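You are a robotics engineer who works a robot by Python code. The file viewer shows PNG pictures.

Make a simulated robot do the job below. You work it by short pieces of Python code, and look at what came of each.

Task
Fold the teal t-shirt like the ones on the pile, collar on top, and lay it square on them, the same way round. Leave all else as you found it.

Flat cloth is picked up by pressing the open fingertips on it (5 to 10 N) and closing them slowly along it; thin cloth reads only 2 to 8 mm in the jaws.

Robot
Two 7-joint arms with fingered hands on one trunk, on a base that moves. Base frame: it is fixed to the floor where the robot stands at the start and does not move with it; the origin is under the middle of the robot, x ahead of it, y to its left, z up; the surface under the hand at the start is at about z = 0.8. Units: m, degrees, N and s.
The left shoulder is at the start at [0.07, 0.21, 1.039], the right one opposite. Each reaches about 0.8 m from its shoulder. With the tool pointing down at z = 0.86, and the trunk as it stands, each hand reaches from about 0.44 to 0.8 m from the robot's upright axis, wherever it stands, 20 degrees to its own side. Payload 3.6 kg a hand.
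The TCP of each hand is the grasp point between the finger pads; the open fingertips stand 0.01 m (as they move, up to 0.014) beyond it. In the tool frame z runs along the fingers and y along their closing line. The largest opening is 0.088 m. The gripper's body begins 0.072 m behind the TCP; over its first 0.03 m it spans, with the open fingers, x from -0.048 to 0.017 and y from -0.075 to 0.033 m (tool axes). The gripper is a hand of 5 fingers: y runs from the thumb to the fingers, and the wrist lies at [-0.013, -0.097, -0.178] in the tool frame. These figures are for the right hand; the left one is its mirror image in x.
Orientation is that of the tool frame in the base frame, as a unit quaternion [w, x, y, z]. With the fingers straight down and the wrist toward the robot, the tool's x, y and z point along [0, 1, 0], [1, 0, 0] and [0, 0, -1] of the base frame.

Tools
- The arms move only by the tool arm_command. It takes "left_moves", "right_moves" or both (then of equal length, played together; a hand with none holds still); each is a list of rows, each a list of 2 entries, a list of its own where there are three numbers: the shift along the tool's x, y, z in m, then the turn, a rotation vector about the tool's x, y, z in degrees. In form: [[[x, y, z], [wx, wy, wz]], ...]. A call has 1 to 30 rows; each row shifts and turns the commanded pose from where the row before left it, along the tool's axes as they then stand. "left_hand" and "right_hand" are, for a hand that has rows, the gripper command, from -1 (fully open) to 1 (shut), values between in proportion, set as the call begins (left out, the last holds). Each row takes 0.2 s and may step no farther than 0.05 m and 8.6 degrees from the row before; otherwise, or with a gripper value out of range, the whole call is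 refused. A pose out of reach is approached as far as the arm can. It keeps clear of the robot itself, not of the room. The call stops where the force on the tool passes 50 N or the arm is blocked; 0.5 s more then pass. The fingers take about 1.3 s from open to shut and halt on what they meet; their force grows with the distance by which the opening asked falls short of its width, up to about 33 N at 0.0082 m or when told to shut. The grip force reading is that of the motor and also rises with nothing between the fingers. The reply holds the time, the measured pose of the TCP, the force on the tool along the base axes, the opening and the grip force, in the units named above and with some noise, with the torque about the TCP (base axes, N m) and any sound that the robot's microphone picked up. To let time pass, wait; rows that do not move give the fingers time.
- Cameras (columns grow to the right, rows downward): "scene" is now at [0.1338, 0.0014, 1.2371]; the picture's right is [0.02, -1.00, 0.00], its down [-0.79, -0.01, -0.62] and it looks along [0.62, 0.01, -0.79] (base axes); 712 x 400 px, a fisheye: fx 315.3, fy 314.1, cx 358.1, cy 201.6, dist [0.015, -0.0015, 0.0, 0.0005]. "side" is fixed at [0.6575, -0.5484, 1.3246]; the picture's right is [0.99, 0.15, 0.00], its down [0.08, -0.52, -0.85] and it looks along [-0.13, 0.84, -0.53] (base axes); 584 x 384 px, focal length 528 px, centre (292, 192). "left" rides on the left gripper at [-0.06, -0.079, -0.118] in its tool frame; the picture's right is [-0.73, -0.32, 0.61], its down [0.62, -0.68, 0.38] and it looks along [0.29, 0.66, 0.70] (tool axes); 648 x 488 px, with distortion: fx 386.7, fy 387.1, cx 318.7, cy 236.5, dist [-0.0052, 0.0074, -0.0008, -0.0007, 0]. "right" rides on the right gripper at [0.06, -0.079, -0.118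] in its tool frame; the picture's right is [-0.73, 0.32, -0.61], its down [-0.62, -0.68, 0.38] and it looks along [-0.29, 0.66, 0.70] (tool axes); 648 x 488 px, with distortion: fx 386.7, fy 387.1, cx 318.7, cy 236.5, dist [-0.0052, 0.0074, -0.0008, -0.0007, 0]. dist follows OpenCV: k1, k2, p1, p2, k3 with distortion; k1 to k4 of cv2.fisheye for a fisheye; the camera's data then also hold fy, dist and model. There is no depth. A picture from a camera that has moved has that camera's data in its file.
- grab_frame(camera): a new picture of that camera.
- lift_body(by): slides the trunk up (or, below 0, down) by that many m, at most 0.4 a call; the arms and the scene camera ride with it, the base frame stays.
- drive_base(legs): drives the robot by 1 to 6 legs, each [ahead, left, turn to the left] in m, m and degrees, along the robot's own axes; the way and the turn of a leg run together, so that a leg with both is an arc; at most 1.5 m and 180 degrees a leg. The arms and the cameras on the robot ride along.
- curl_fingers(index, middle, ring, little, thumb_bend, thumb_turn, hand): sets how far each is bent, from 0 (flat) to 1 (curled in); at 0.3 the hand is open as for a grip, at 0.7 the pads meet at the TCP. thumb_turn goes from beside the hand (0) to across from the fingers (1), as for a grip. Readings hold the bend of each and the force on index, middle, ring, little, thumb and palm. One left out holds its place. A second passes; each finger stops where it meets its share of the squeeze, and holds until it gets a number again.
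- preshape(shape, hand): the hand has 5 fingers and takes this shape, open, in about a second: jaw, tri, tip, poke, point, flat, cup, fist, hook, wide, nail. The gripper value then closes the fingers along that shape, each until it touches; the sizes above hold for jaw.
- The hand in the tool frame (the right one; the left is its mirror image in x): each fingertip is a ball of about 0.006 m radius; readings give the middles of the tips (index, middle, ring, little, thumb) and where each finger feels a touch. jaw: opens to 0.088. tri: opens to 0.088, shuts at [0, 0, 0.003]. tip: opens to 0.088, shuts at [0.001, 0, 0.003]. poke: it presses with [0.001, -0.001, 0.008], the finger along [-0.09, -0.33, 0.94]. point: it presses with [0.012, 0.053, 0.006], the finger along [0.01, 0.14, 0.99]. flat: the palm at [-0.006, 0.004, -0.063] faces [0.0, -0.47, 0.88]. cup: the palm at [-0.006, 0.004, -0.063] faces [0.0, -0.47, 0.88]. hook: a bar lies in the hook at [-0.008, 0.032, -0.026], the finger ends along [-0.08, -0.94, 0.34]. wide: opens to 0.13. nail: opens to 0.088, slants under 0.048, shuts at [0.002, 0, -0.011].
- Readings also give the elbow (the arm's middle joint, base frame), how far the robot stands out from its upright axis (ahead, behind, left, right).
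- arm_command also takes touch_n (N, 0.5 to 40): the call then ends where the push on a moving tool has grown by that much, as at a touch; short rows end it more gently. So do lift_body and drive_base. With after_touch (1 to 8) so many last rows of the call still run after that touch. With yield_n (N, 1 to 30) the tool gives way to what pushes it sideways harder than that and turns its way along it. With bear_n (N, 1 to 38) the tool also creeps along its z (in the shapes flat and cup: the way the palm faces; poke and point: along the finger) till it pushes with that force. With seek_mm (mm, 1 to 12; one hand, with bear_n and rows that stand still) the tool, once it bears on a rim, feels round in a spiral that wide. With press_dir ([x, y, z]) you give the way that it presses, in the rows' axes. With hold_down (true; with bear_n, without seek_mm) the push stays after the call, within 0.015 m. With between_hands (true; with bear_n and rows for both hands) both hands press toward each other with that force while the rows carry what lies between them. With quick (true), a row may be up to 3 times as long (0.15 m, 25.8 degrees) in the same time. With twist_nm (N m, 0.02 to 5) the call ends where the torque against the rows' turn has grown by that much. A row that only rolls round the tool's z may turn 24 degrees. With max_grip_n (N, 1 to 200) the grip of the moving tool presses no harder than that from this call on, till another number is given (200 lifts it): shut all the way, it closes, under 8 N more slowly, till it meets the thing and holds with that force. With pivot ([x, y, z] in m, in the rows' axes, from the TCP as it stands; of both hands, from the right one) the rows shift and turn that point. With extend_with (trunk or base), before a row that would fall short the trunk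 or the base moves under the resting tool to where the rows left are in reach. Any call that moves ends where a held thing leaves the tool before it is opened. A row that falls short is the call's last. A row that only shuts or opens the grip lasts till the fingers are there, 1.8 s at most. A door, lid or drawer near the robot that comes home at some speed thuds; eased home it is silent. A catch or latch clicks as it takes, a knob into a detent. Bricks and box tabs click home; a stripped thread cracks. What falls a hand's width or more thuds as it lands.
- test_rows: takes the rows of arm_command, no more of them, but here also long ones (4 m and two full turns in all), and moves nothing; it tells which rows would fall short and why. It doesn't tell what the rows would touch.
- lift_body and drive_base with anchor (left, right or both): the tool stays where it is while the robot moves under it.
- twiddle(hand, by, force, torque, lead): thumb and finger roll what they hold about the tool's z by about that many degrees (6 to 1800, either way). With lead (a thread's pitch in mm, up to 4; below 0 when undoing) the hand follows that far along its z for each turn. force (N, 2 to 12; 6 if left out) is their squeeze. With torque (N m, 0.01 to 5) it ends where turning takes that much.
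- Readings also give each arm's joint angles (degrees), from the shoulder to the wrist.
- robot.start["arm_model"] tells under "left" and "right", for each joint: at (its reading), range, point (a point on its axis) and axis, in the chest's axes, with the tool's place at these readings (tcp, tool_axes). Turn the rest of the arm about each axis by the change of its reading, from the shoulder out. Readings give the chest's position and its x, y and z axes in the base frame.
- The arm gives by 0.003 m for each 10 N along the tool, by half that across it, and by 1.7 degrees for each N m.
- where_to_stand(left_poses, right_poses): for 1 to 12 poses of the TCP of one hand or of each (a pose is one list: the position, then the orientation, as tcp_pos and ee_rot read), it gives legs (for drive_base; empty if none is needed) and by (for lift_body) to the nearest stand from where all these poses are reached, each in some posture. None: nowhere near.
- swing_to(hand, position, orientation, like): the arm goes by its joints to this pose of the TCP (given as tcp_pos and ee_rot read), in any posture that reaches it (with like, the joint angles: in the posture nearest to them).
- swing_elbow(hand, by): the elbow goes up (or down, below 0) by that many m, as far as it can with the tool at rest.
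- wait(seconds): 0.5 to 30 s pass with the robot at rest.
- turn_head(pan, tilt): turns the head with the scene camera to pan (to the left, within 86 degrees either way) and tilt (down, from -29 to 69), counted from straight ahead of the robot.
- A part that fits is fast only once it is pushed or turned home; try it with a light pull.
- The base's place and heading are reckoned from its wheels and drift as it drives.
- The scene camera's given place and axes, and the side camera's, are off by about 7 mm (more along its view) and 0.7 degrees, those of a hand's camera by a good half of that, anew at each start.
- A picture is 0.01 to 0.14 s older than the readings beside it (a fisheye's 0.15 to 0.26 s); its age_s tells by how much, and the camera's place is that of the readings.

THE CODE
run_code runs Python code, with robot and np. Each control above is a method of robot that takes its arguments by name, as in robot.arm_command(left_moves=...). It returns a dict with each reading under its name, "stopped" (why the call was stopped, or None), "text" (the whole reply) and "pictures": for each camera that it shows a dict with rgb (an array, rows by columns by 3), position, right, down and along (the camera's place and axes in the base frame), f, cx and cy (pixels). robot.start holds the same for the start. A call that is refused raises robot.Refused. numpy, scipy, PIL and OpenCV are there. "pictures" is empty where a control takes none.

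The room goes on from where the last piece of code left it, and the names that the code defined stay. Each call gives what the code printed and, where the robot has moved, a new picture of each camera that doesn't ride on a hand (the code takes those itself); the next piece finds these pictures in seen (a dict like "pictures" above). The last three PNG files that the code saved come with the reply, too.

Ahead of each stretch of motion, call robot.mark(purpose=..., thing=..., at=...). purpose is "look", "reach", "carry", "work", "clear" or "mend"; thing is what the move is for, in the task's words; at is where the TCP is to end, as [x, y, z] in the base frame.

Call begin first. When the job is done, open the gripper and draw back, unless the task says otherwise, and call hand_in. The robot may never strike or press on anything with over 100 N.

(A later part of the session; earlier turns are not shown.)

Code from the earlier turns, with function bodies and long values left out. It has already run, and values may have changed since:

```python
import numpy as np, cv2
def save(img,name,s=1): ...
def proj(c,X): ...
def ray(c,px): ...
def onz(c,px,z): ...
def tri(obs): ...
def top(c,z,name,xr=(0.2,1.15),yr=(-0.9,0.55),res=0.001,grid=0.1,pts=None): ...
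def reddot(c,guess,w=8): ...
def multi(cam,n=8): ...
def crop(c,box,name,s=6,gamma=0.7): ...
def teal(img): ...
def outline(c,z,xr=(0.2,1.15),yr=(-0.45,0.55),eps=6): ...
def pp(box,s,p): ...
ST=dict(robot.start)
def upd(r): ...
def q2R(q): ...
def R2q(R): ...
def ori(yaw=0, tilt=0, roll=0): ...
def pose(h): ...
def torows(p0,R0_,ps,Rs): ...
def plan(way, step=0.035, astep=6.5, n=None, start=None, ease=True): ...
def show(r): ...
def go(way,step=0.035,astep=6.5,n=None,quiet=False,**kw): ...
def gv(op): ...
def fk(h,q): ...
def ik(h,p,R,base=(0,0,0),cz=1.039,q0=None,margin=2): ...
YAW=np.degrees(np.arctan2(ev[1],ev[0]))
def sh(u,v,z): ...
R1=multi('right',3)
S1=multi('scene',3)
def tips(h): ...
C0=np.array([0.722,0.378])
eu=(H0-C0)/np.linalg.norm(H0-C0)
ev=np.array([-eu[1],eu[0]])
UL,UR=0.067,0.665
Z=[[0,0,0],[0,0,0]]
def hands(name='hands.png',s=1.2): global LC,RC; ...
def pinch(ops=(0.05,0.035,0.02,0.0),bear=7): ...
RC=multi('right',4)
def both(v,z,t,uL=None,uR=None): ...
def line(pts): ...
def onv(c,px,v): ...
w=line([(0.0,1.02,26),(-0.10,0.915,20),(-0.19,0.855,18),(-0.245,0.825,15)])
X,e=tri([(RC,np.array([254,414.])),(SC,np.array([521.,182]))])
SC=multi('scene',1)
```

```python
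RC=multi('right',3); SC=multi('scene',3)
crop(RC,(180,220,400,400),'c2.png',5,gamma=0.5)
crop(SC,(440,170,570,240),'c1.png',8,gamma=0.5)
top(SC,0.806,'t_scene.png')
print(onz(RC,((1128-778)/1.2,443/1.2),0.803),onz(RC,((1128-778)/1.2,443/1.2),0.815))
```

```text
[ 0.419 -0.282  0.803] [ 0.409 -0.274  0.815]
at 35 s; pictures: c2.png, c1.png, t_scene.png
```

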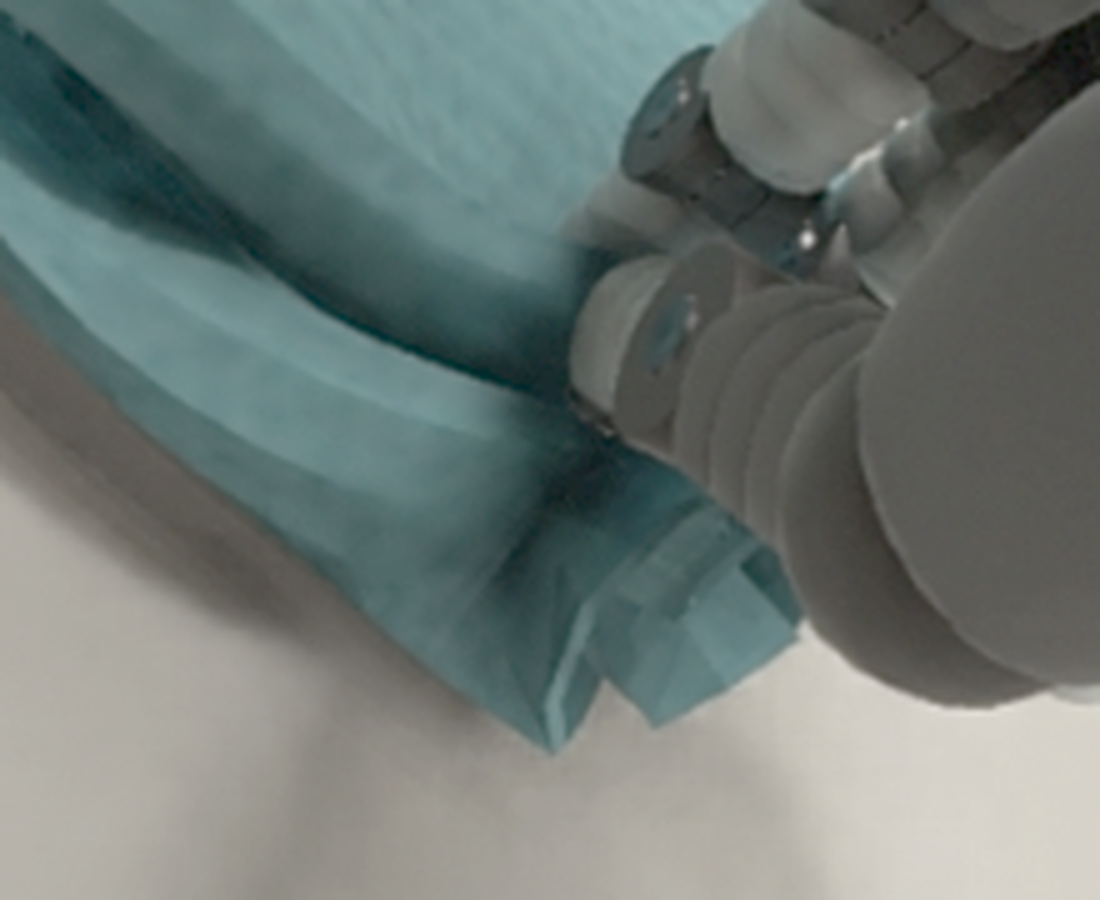

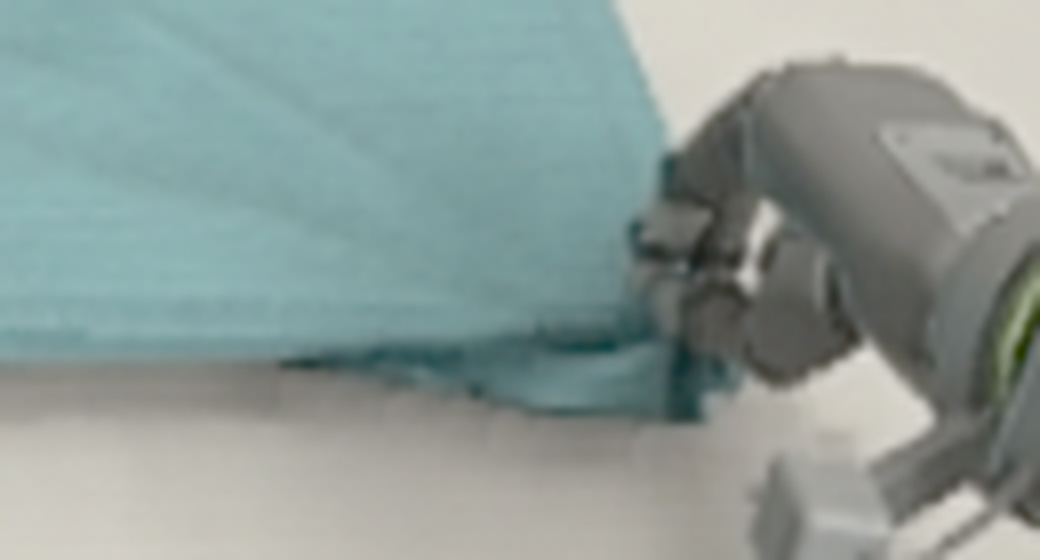

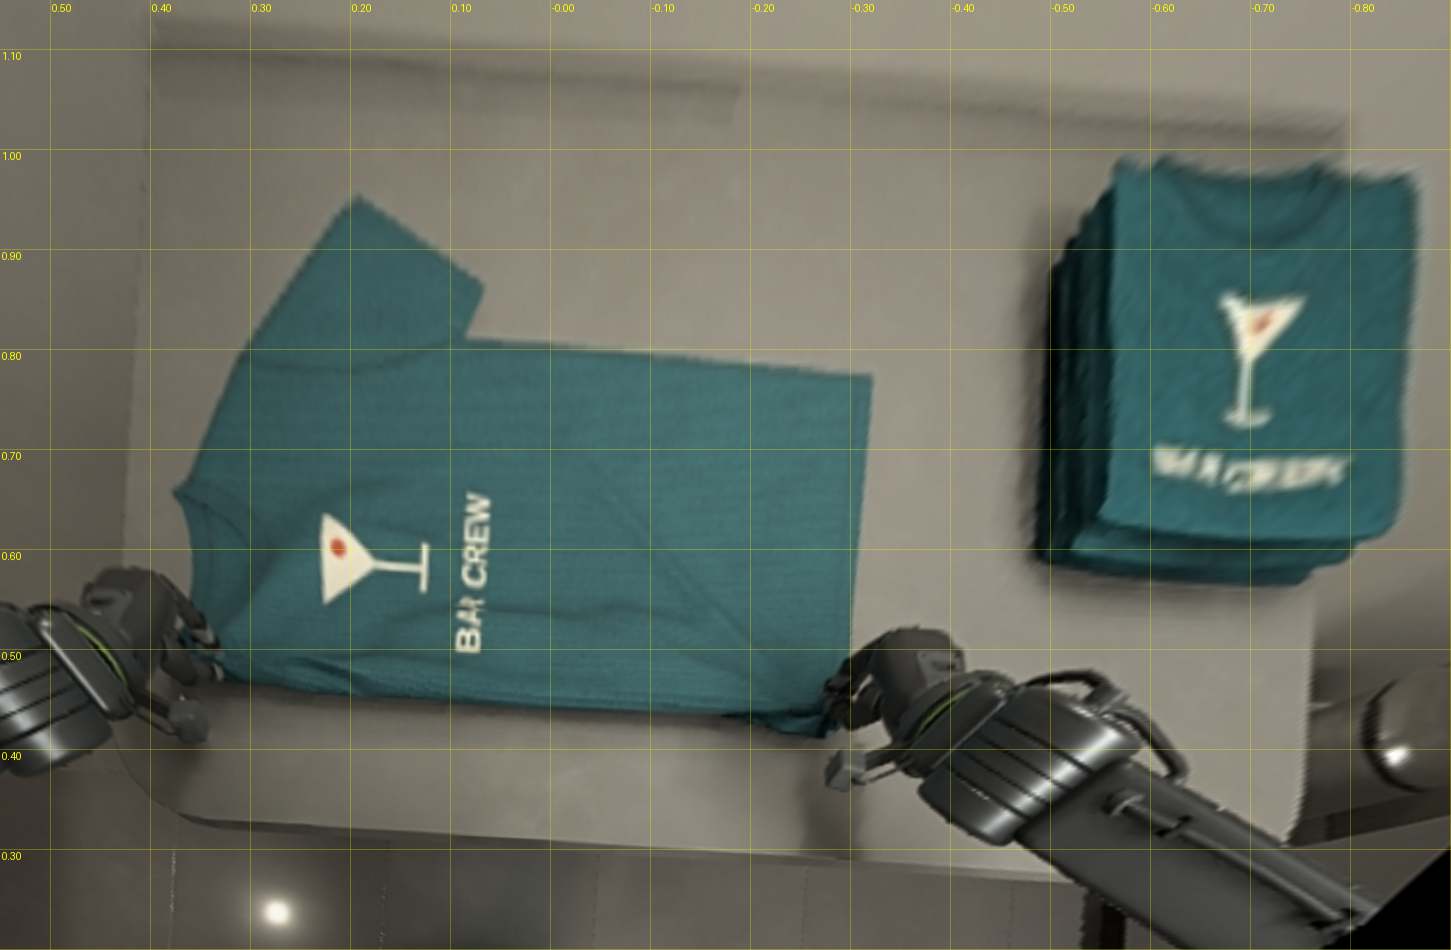

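```python
robot.mark(purpose='clear',thing='teal t-shirt',at=[float(x) for x in sh(UL,-0.25,0.87)])
r=upd(robot.arm_command(left_moves=[Z]*2,right_moves=[Z]*2,left_hand=gv(0.028),right_hand=gv(0.028))); show(r)
r=go(line([(-0.253,0.85,13),(-0.22,0.895,10),(-0.12,0.92,4)]),step=0.025); hands()
SC=multi('scene',2); save(SC['rgb'],'c1.png',2); top(SC,0.806,'t_scene.png')
```

```text
stopped: None t 36.6
left [0.4668, 0.3256, 0.8264] F [0.5, 0.6, -0.8] open 0.0296 grip 0.0 ff [0.0, 0.0, 0.0, 0.0, 0.0, 0.0] J [88.7, 88.9, -104.4, 138.8, 28.1, -53.2, 72.9]
right [0.4313, -0.2718, 0.825] F [-0.2, 0.4, 0.5] open 0.0295 grip 0.1 ff [0.0, 0.1, 0.0, 0.0, 0.1, 0.0] J [95.0, 88.3, -111.0, 138.2, 28.0, -52.8, 72.4]
base [0.0022, 0.0547, -3.7] chest [0.0027, 0.0543, 1.0395]
stopped: None t 39.3
left [0.5982, 0.3177, 0.9208] F [0.7, -0.7, -1.2] open 0.0289 grip 0.1 ff [0.1, 0.0, 0.0, 0.0, 0.1, 0.0] J [102.9, 64.9, -96.7, 104.5, 68.4, -62.2, 45.9]
right [0.5634, -0.2796, 0.9193] F [-0.8, -0.1, -0.2] open 0.0296 grip 0.1 ff [0.0, 0.1, 0.0, 0.0, 0.0, 0.1] J [109.2, 63.6, -105.1, 103.6, 70.3, -59.2, 46.9]
base [0.0022, 0.0547, -3.7] chest [0.0051, 0.0546, 1.0394]
at 39 s; pictures: scene, side, hands.png, c1.png, t_scene.png
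```

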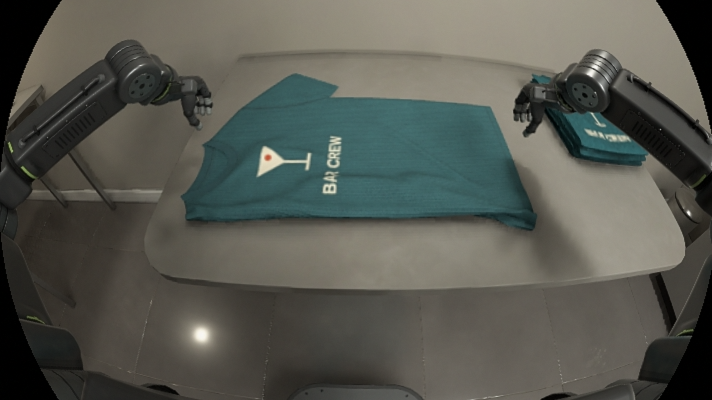

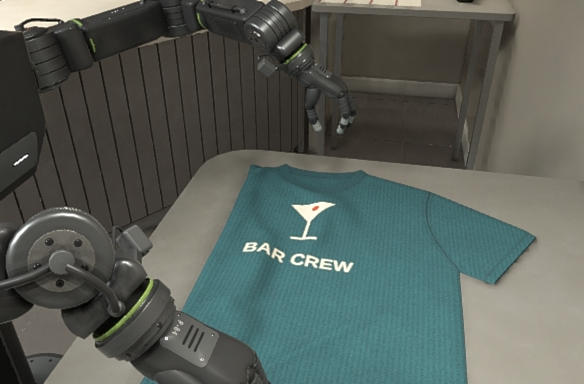

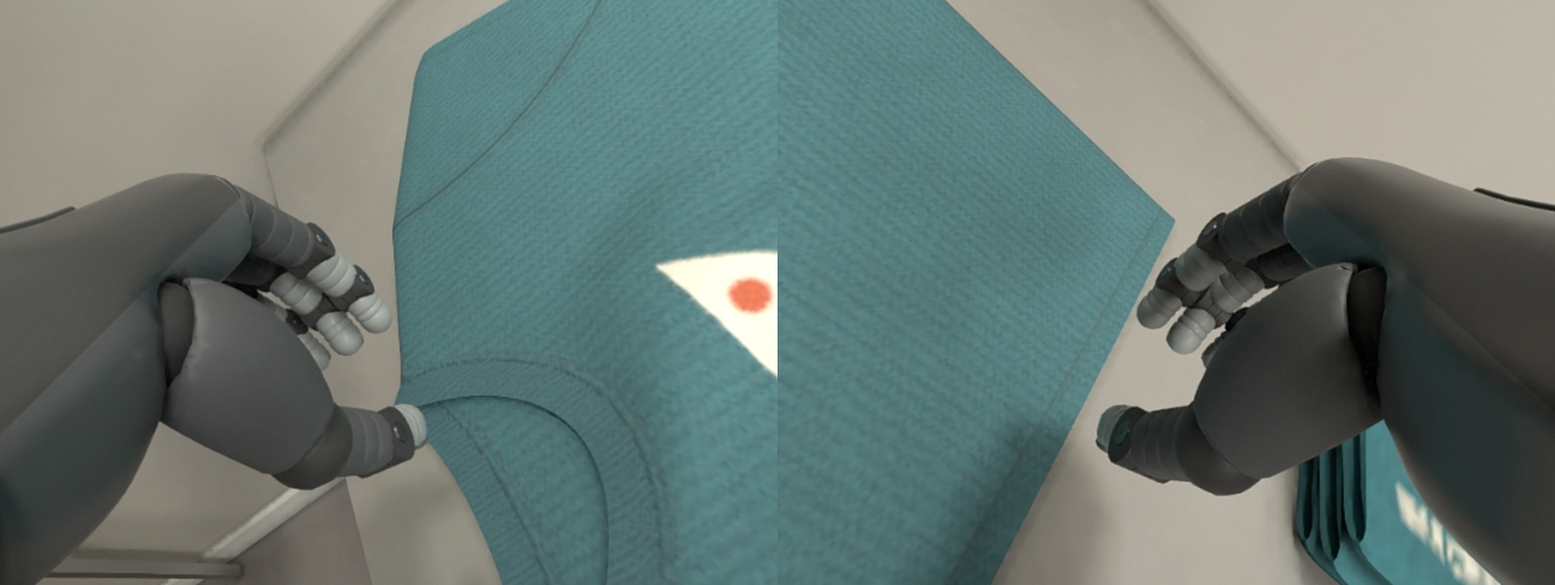

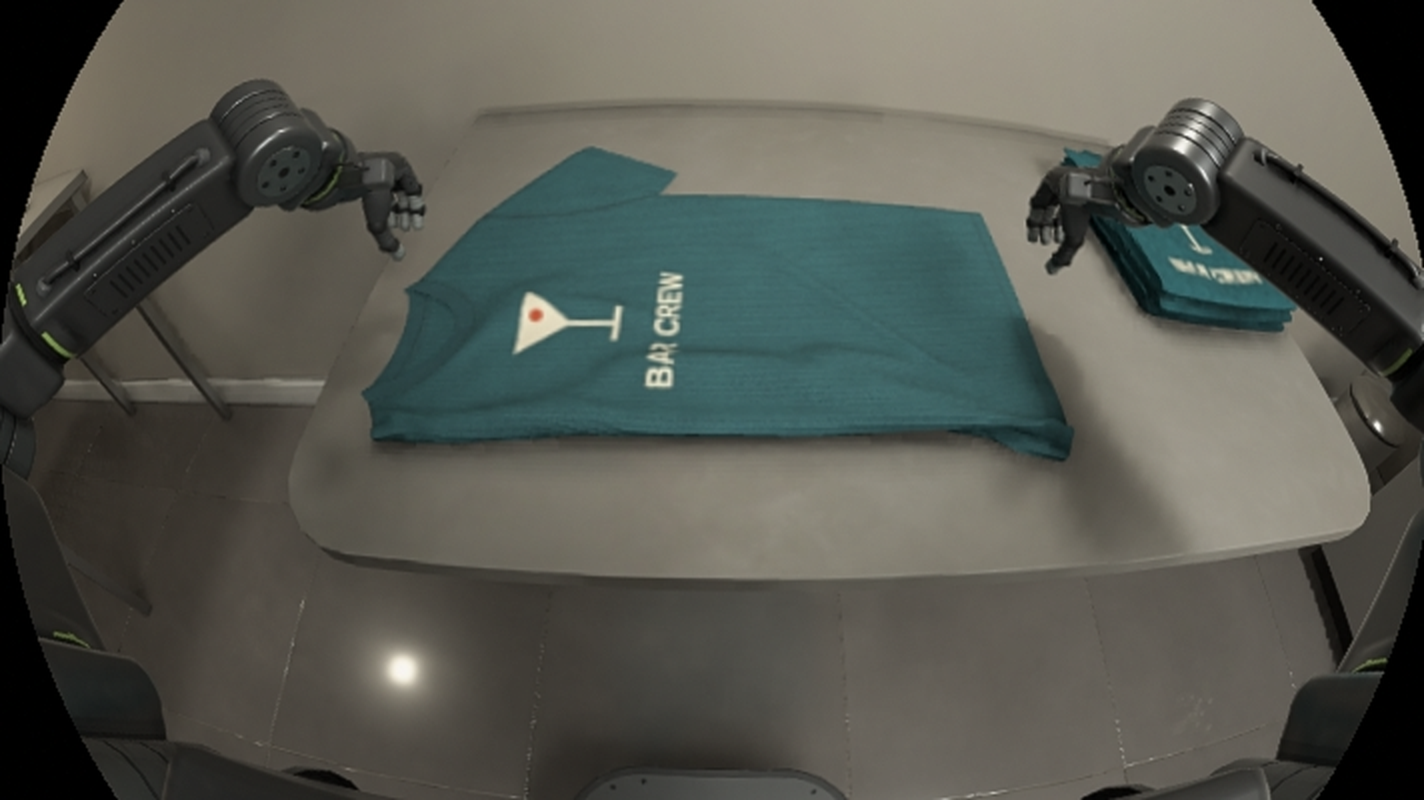

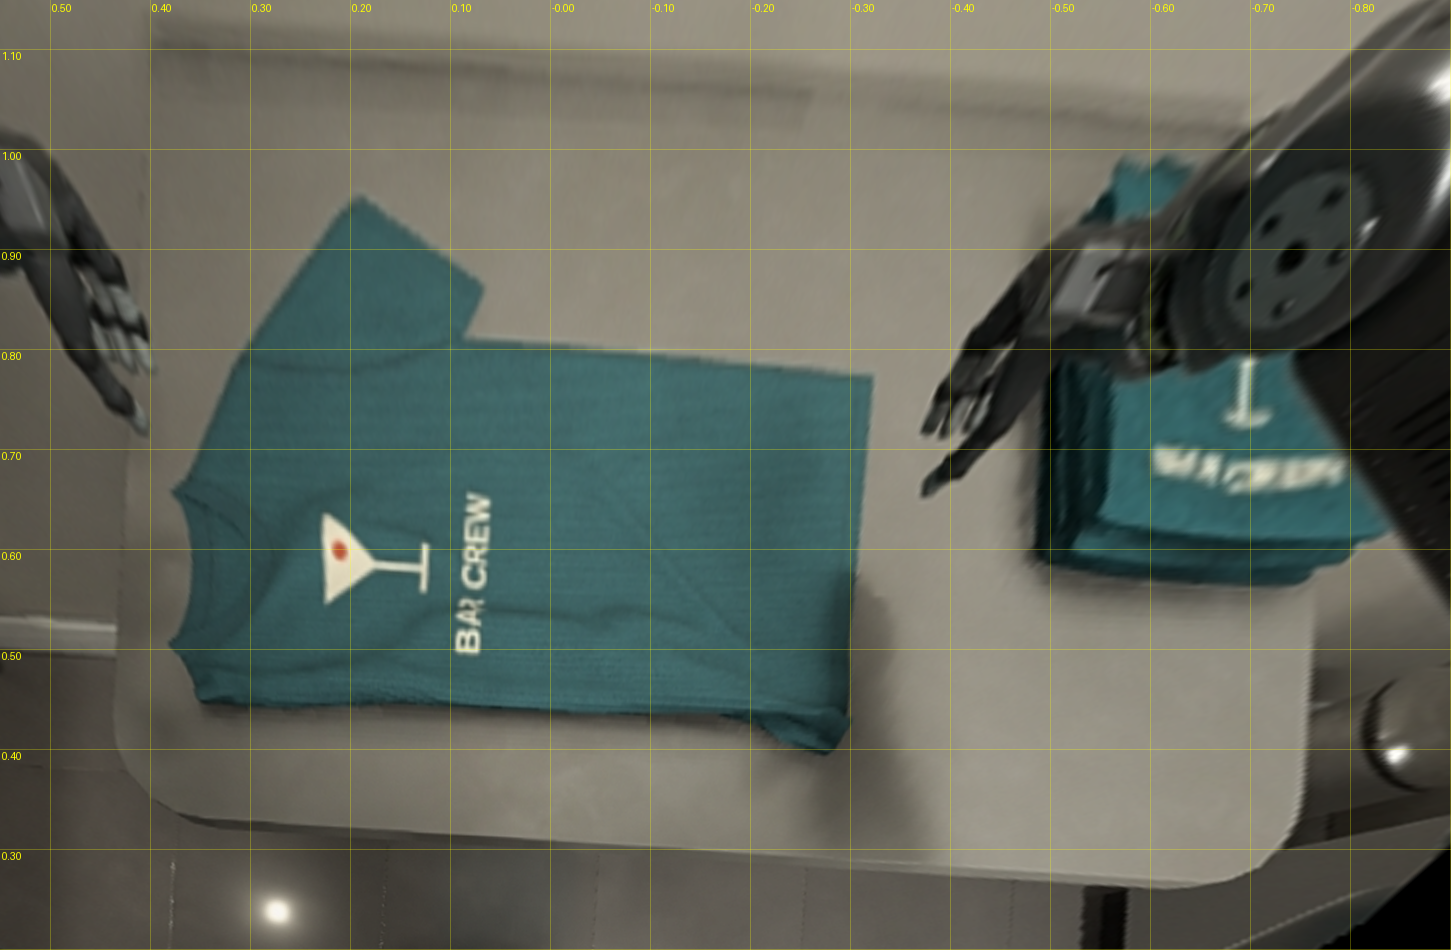

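```python
def uv(X): X=np.asarray(X); return np.array([(X[:2]-C0)@eu,(X[:2]-C0)@ev,X[2]]).round(4)
LC=multi('left',2); RC=multi('right',2); SD=multi('side',2)
for z in(0.803,0.806):
  print(z)
  print(' hem far: R',uv(onz(RC,((1174-778)/1.2,220/1.2),z)),'S',uv(onz(SC,(980/2,213/2),z)))
  print(' far collar tip: L',uv(onz(LC,(393/1.2,405/1.2),z)),'S',uv(onz(SC,(405/2,289/2),z)),'side',uv(onz(SD,(361,170),z)))
  print(' shoulder seam: L',uv(onz(LC,(394/1.2,222/1.2),z)),'side',uv(onz(SD,(430,191),z)))
  print(' sleeve tip: L',uv(onz(LC,(424/1.2,52/1.2),z)),'S',uv(onz(SC,(591/2,147/2),z)),'side',uv(onz(SD,(537,237),z)))
  print(' armpit: S',uv(onz(SC,(663/2,194/2),z)),'side',uv(onz(SD,(460,272),z)))
o=[(LC,reddot(LC,(624,246),20)),(SD,reddot(SD,(315,206))),(SC,reddot(SC,(268,158)))]; X,e=tri(o); print(uv(X),e)
for z in(0.81,0.82): print('near edge',[uv(onz(SC,p,z)) for p in[(372/2,438/2),(300,218),(400,216),(470,215),(1063/2,460/2)]])
print('side near edge',[uv(onz(SD,p,0.812)) for p in[(251,166),(219,232),(190,290)]])
print('orig: hem far',uv(onz(R1,((1265-778)/1.2,86/1.2),0.804)),'hem near',uv(onz(S1,(535,215.5),0.804)),'hem far S',uv(onz(S1,(475,79),0.804)))
save(SD['rgb'],'c2.png',2)
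```

```text
0.803
 hem far: R [0.696 0.114 0.803] S [0.699 0.098 0.803]
 far collar tip: L [-0.001 -0.051  0.803] S [ 0.002 -0.061  0.803] side [-0.002 -0.066  0.803]
 shoulder seam: L [0.056 0.089 0.803] side [0.051 0.069 0.803]
 sleeve tip: L [0.169 0.266 0.803] S [0.175 0.244 0.803] side [0.161 0.24  0.803]
 armpit: S [0.289 0.111 0.803] side [0.279 0.111 0.803]
0.806
 hem far: R [0.695 0.11  0.806] S [0.697 0.093 0.806]
 far collar tip: L [ 0.    -0.054  0.806] S [ 0.005 -0.064  0.806] side [ 0.003 -0.066  0.806]
 shoulder seam: L [0.057 0.086 0.806] side [0.056 0.068 0.806]
 sleeve tip: L [0.168 0.26  0.806] S [0.176 0.238 0.806] side [0.166 0.239 0.806]
 armpit: S [0.29  0.107 0.806] side [0.282 0.111 0.806]
[ 0.179 -0.126  0.82 ] [array([9.3, 2.5]), array([1.5, 0.3]), array([-0.9, -0.5])]
near edge [array([ 0.047, -0.273,  0.81 ]), array([ 0.264, -0.265,  0.81 ]), array([ 0.431, -0.258,  0.81 ]), array([ 0.555, -0.256,  0.81 ]), array([ 0.67 , -0.289,  0.81 ])]
near edge [array([ 0.054, -0.28 ,  0.82 ]), array([ 0.266, -0.272,  0.82 ]), array([ 0.43 , -0.265,  0.82 ]), array([ 0.551, -0.263,  0.82 ]), array([ 0.663, -0.295,  0.82 ])]
side near edge [array([ 0.044, -0.281,  0.812]), array([ 0.269, -0.272,  0.812]), array([ 0.41 , -0.267,  0.812])]
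orig: hem far [0.693 0.26  0.804] hem near [ 0.693 -0.253  0.804] hem far S [0.696 0.238 0.804]
at 39 s; pictures: c2.png
```

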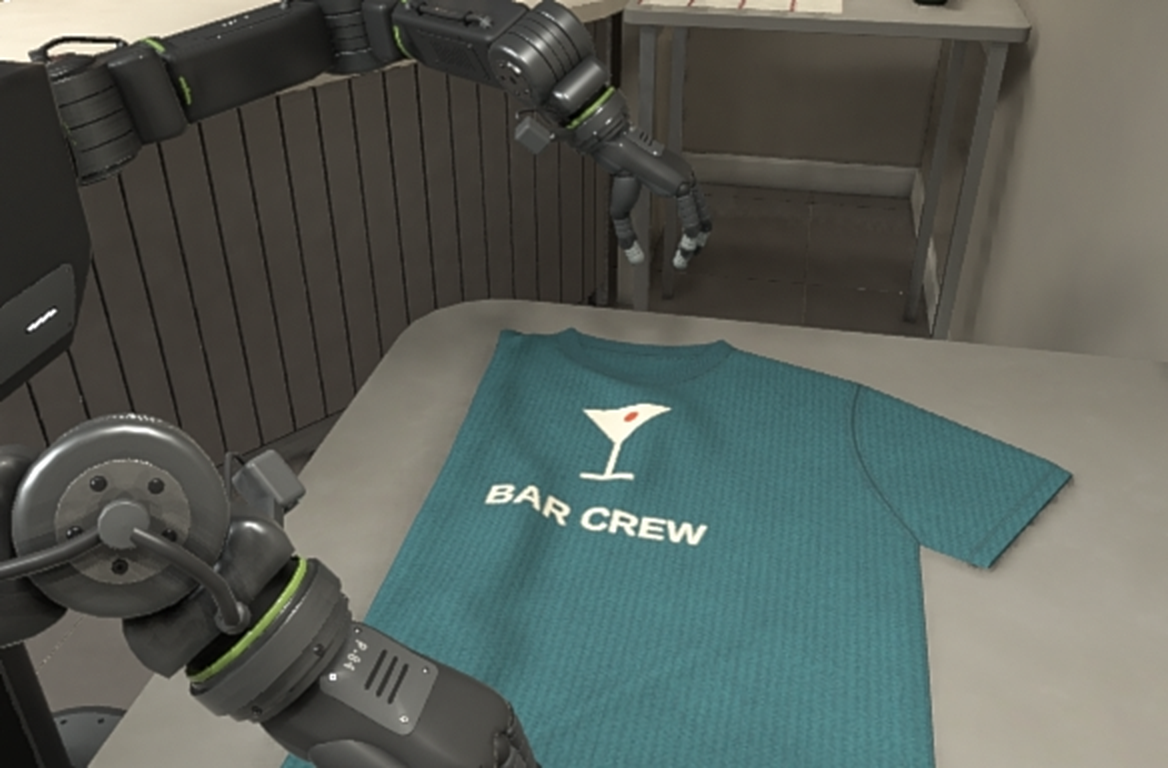

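```python
UL,UR=0.067,0.667
VL,VR=0.005,-0.001
robot.mark(purpose='reach',thing='teal t-shirt',at=[float(x) for x in sh(UL,VL,0.811)])
r=go({'left':[(sh(UL,VL-0.03,0.885),ori(YAW,1)),(sh(UL,VL,0.845),ori(YAW)),(sh(UL,VL,0.817),ori(YAW))],
      'right':[(sh(UR,VR-0.03,0.885),ori(YAW,1)),(sh(UR,VR,0.845),ori(YAW)),(sh(UR,VR,0.817),ori(YAW))]},step=0.025,left_hand=gv(0.049),right_hand=gv(0.049))
r=upd(robot.arm_command(left_moves=[Z]*7,right_moves=[Z]*7,bear_n=7)); show(r)
hands()
```

```text
stopped: None t 41.7
left [0.7224, 0.3133, 0.8154] F [0.7, 0.9, 0.1] open 0.0471 grip 0.0 ff [0.0, 0.0, 0.1, 0.0, 0.0, 0.1] J [90.1, 40.2, -99.4, 60.6, 78.4, -48.1, 27.3]
right [0.6814, -0.2894, 0.817] F [-0.2, -0.2, -0.1] open 0.0483 grip 0.0 ff [0.0, 0.1, 0.0, 0.0, 0.1, 0.1] J [93.2, 40.5, -104.9, 62.2, 81.2, -46.0, 28.8]
base [0.0022, 0.0547, -3.7] chest [0.0067, 0.0552, 1.0385]
stopped: None t 43.8
left [0.7213, 0.3129, 0.8106] F [0.2, -0.3, 7.8] open 0.049 grip 0.0 ff [0.1, 0.1, 0.0, 0.0, 0.0, 0.0] J [89.3, 39.9, -99.2, 59.9, 78.1, -47.3, 27.1]
right [0.681, -0.2896, 0.8113] F [-0.2, -0.6, 8.1] open 0.0509 grip 4.8 ff [0.0, 0.0, 0.0, 0.0, 0.0, 0.0] J [92.2, 40.2, -104.8, 61.4, 80.8, -45.1, 28.8]
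base [0.0022, 0.0547, -3.7] chest [0.004, 0.0551, 1.0387]
at 44 s; pictures: scene, side, hands.png
```

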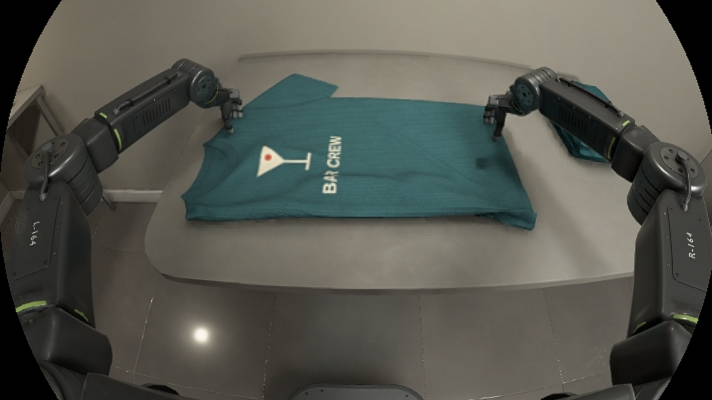

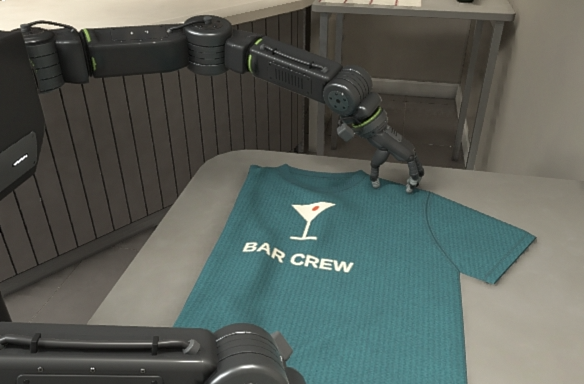

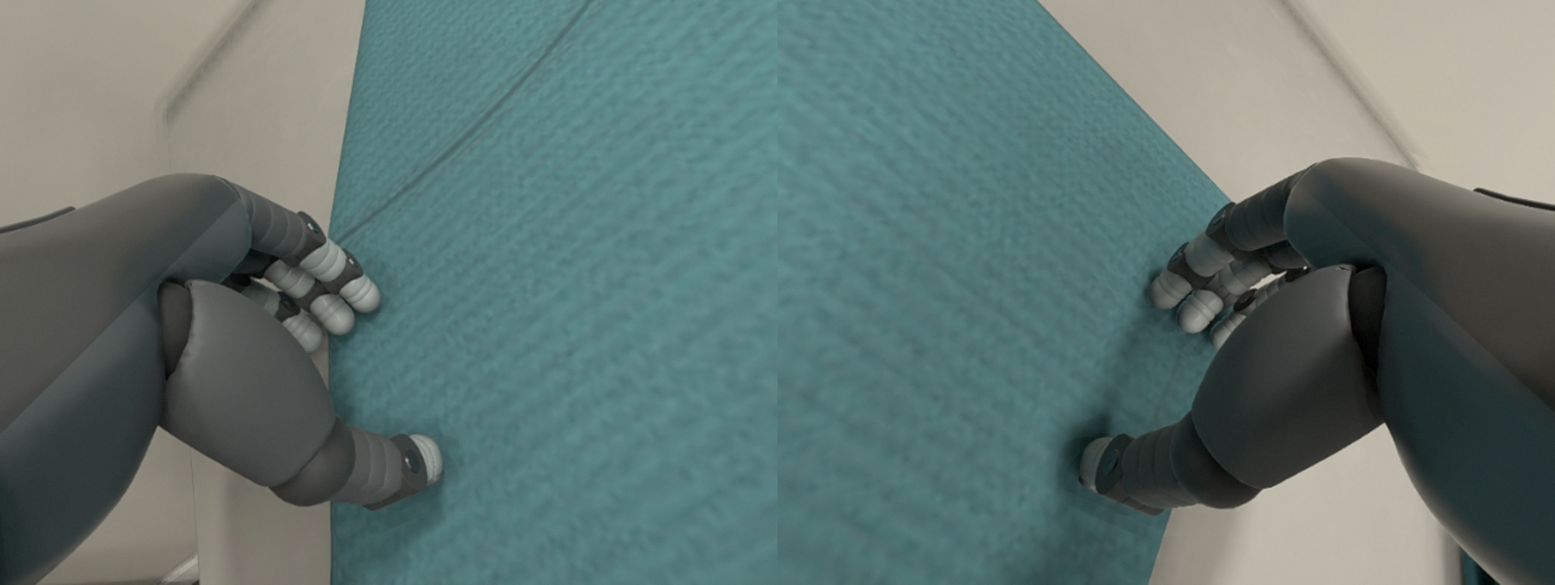

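```python
robot.mark(purpose='work',thing='teal t-shirt',at=[float(x) for x in sh(UL,VL,0.811)])
r=pinch((0.035,0.02,0.0)); show(r); hands()
crop(RC,(260,220,400,440),'c1.png',4,gamma=0.55)
```

```text
0.035 45.1 None [(0.8098, 4.3, 0.0188, 5.8), (0.8109, 8.2, 0.0146, 2.0)]
0.02 47.0 None [(0.8111, 8.7, 0.0202, 0.0), (0.809, 5.5, 0.0194, 10.5)]
0.0 48.7 None [(0.8124, 7.1, 0.0, 33.3), (0.8104, 8.3, 0.0068, 33.1)]
stopped: None t 48.7
left [0.7213, 0.3126, 0.8124] F [-1.1, -1.0, 7.1] open 0.0 grip 33.3 ff [0.1, 0.1, 0.0, 0.1, 0.0, 0.0] J [89.4, 39.9, -99.1, 59.9, 78.2, -47.6, 27.1]
right [0.6818, -0.289, 0.8104] F [0.8, 0.3, 8.3] open 0.0068 grip 33.1 ff [0.0, 0.0, 0.1, 0.0, 0.0, 0.0] J [92.0, 40.2, -104.6, 61.6, 80.6, -44.9, 29.0]
base [0.0022, 0.0547, -3.7] chest [0.003, 0.0551, 1.0398]
at 49 s; pictures: scene, side, hands.png, c1.png
```

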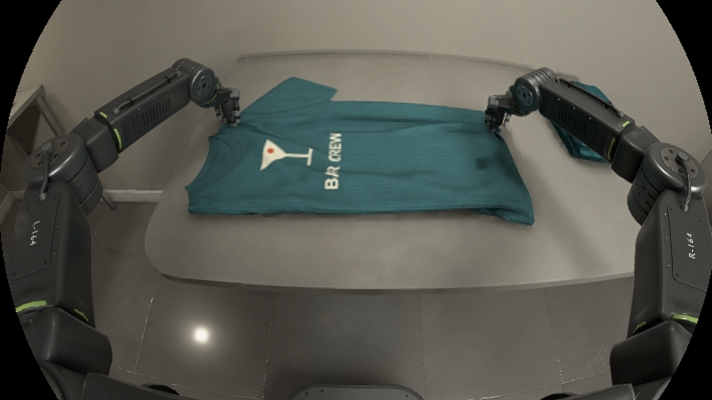

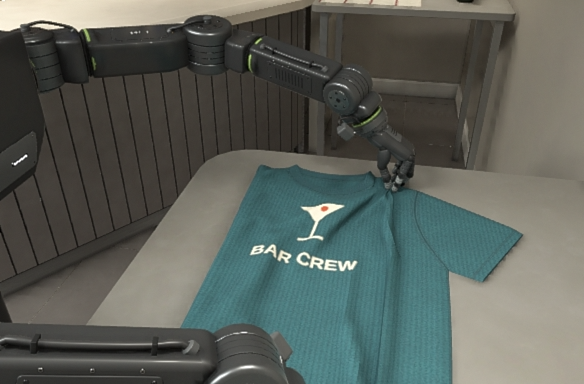

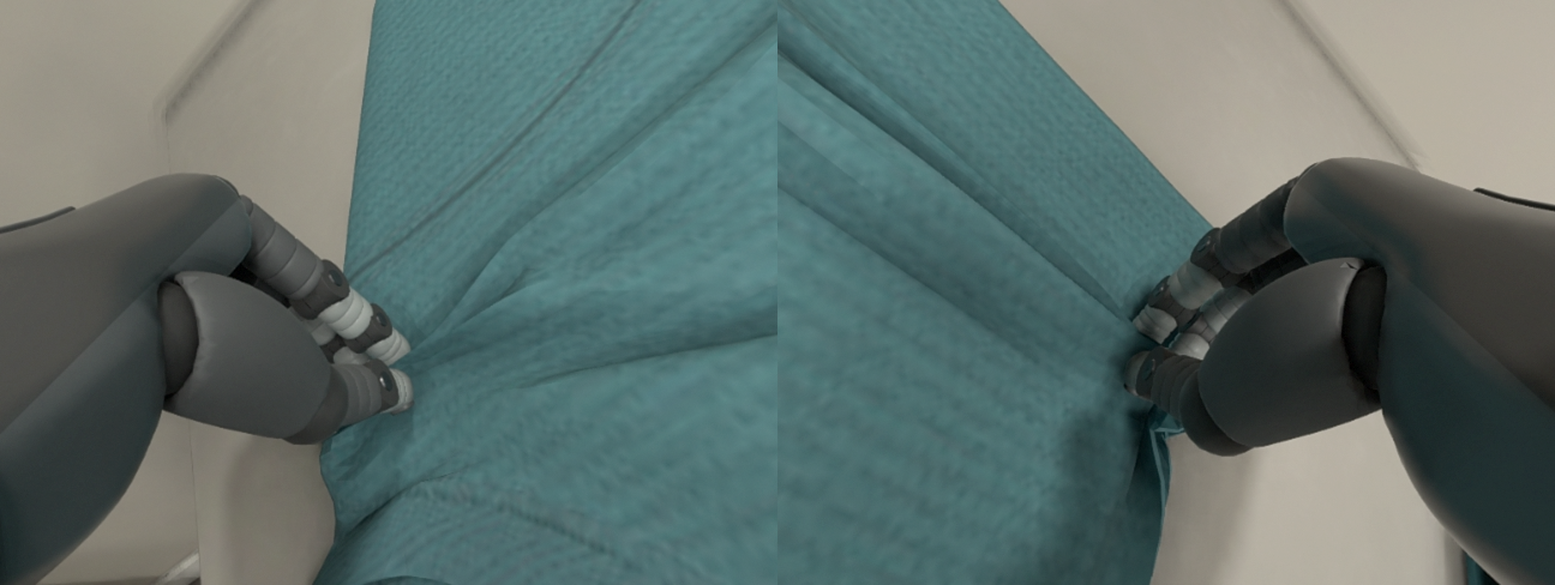

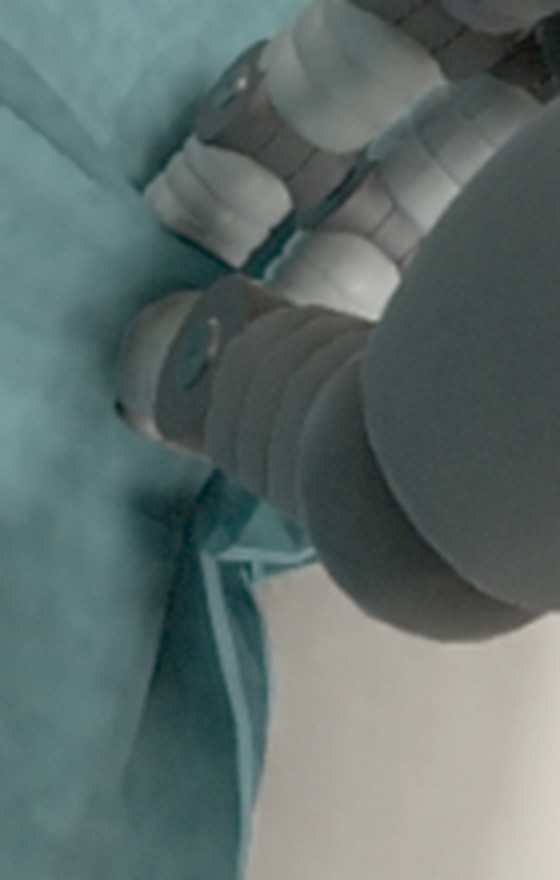

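```python
def line2(pts):  # (v,z,tilt) or ((vL,zL,tL),(vR,zR,tR))
    L=[];R=[]
    for p in pts:
        a,b=(p,p) if np.isscalar(p[0]) else p
        L.append((sh(UL,a[0]+VL-0.002,a[1]),ori(YAW,a[2]))); R.append((sh(UR,b[0]+VR-0.002,b[1]),ori(YAW,b[2])))
    return {'left':L,'right':R}
robot.mark(purpose='work',thing='teal t-shirt',at=[float(x) for x in sh(UL,-0.24,1.06)])
r=go(line2([(-0.004,0.85,0),(-0.04,0.92,3)]),step=0.02); hands()
```

```text
stopped: None t 51.2
left [0.6844, 0.3148, 0.9156] F [-0.7, 0.0, -0.3] open 0.0 grip 33.7 ff [0.1, 0.1, 0.1, 0.1, 0.1, 0.0] J [99.9, 50.3, -96.0, 79.2, 74.2, -58.4, 35.1]
right [0.6386, -0.2854, 0.916] F [0.6, -0.1, -0.2] open 0.0047 grip 32.9 ff [0.1, 0.1, 0.1, 0.0, 0.0, 0.0] J [104.9, 50.8, -103.5, 81.5, 76.9, -56.0, 36.3]
base [0.0022, 0.0547, -3.7] chest [0.0058, 0.0536, 1.0402]
at 52 s; pictures: scene, side, hands.png
```

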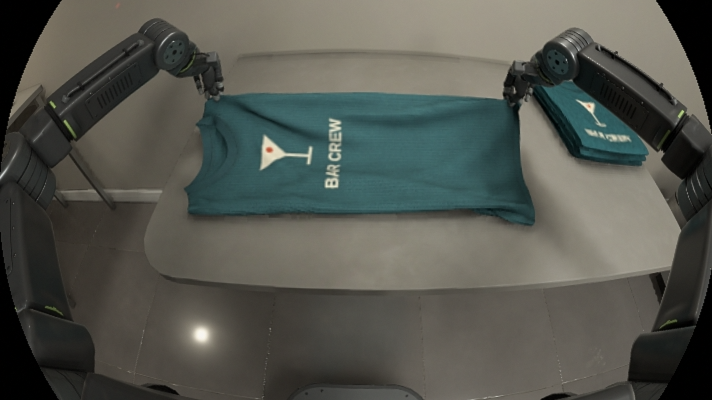

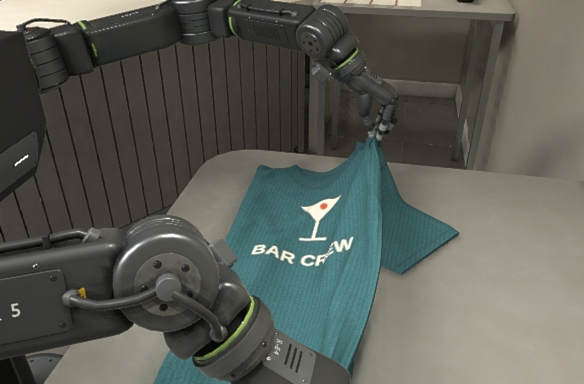

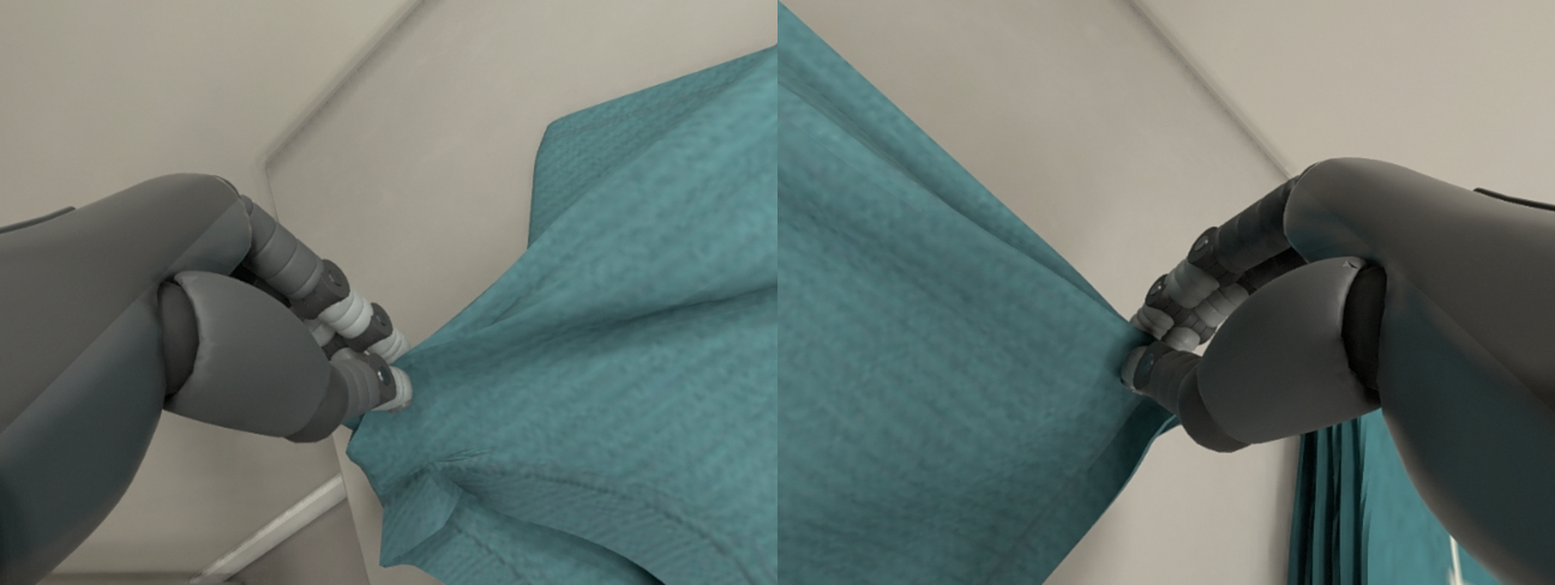

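```python
w=line2([(-0.10,0.985,10),(-0.17,1.035,17),(-0.235,1.062,22)])
print(robot.test_rows(**plan(w,0.022))['text'][:200])
r=go(w,step=0.022); hands()
SD=multi('side',1); save(SD['rgb'],'c2.png',2); SC=multi('scene',1); save(SC['rgb'],'c1.png',2)
```

```text
every row is in reach
left fingertips at the last pose, as now bent (base frame): [[0.488, 0.319, 1.058], [0.489, 0.334, 1.058], [0.482, 0.348, 1.059], [0.481, 0.361, 1.069], [0.478, 0.326, 1.055]]
ri
stopped: None t 55.0
left [0.4826, 0.3248, 1.0615] F [0.1, -0.3, -0.9] open 0.0 grip 32.9 ff [0.0, 0.1, 0.0, 0.1, 0.0, 0.0] J [116.4, 83.5, -83.5, 132.3, 69.1, -73.2, 51.6]
right [0.4427, -0.2725, 1.0597] F [0.4, 0.2, -0.7] open 0.0045 grip 33.1 ff [0.1, 0.0, 0.1, 0.1, 0.0, 0.0] J [124.3, 84.0, -91.5, 132.6, 69.5, -72.6, 51.9]
base [0.0022, 0.0547, -3.7] chest [0.005, 0.0553, 1.0388]
at 56 s; pictures: scene, side, hands.png, c2.png, c1.png
```

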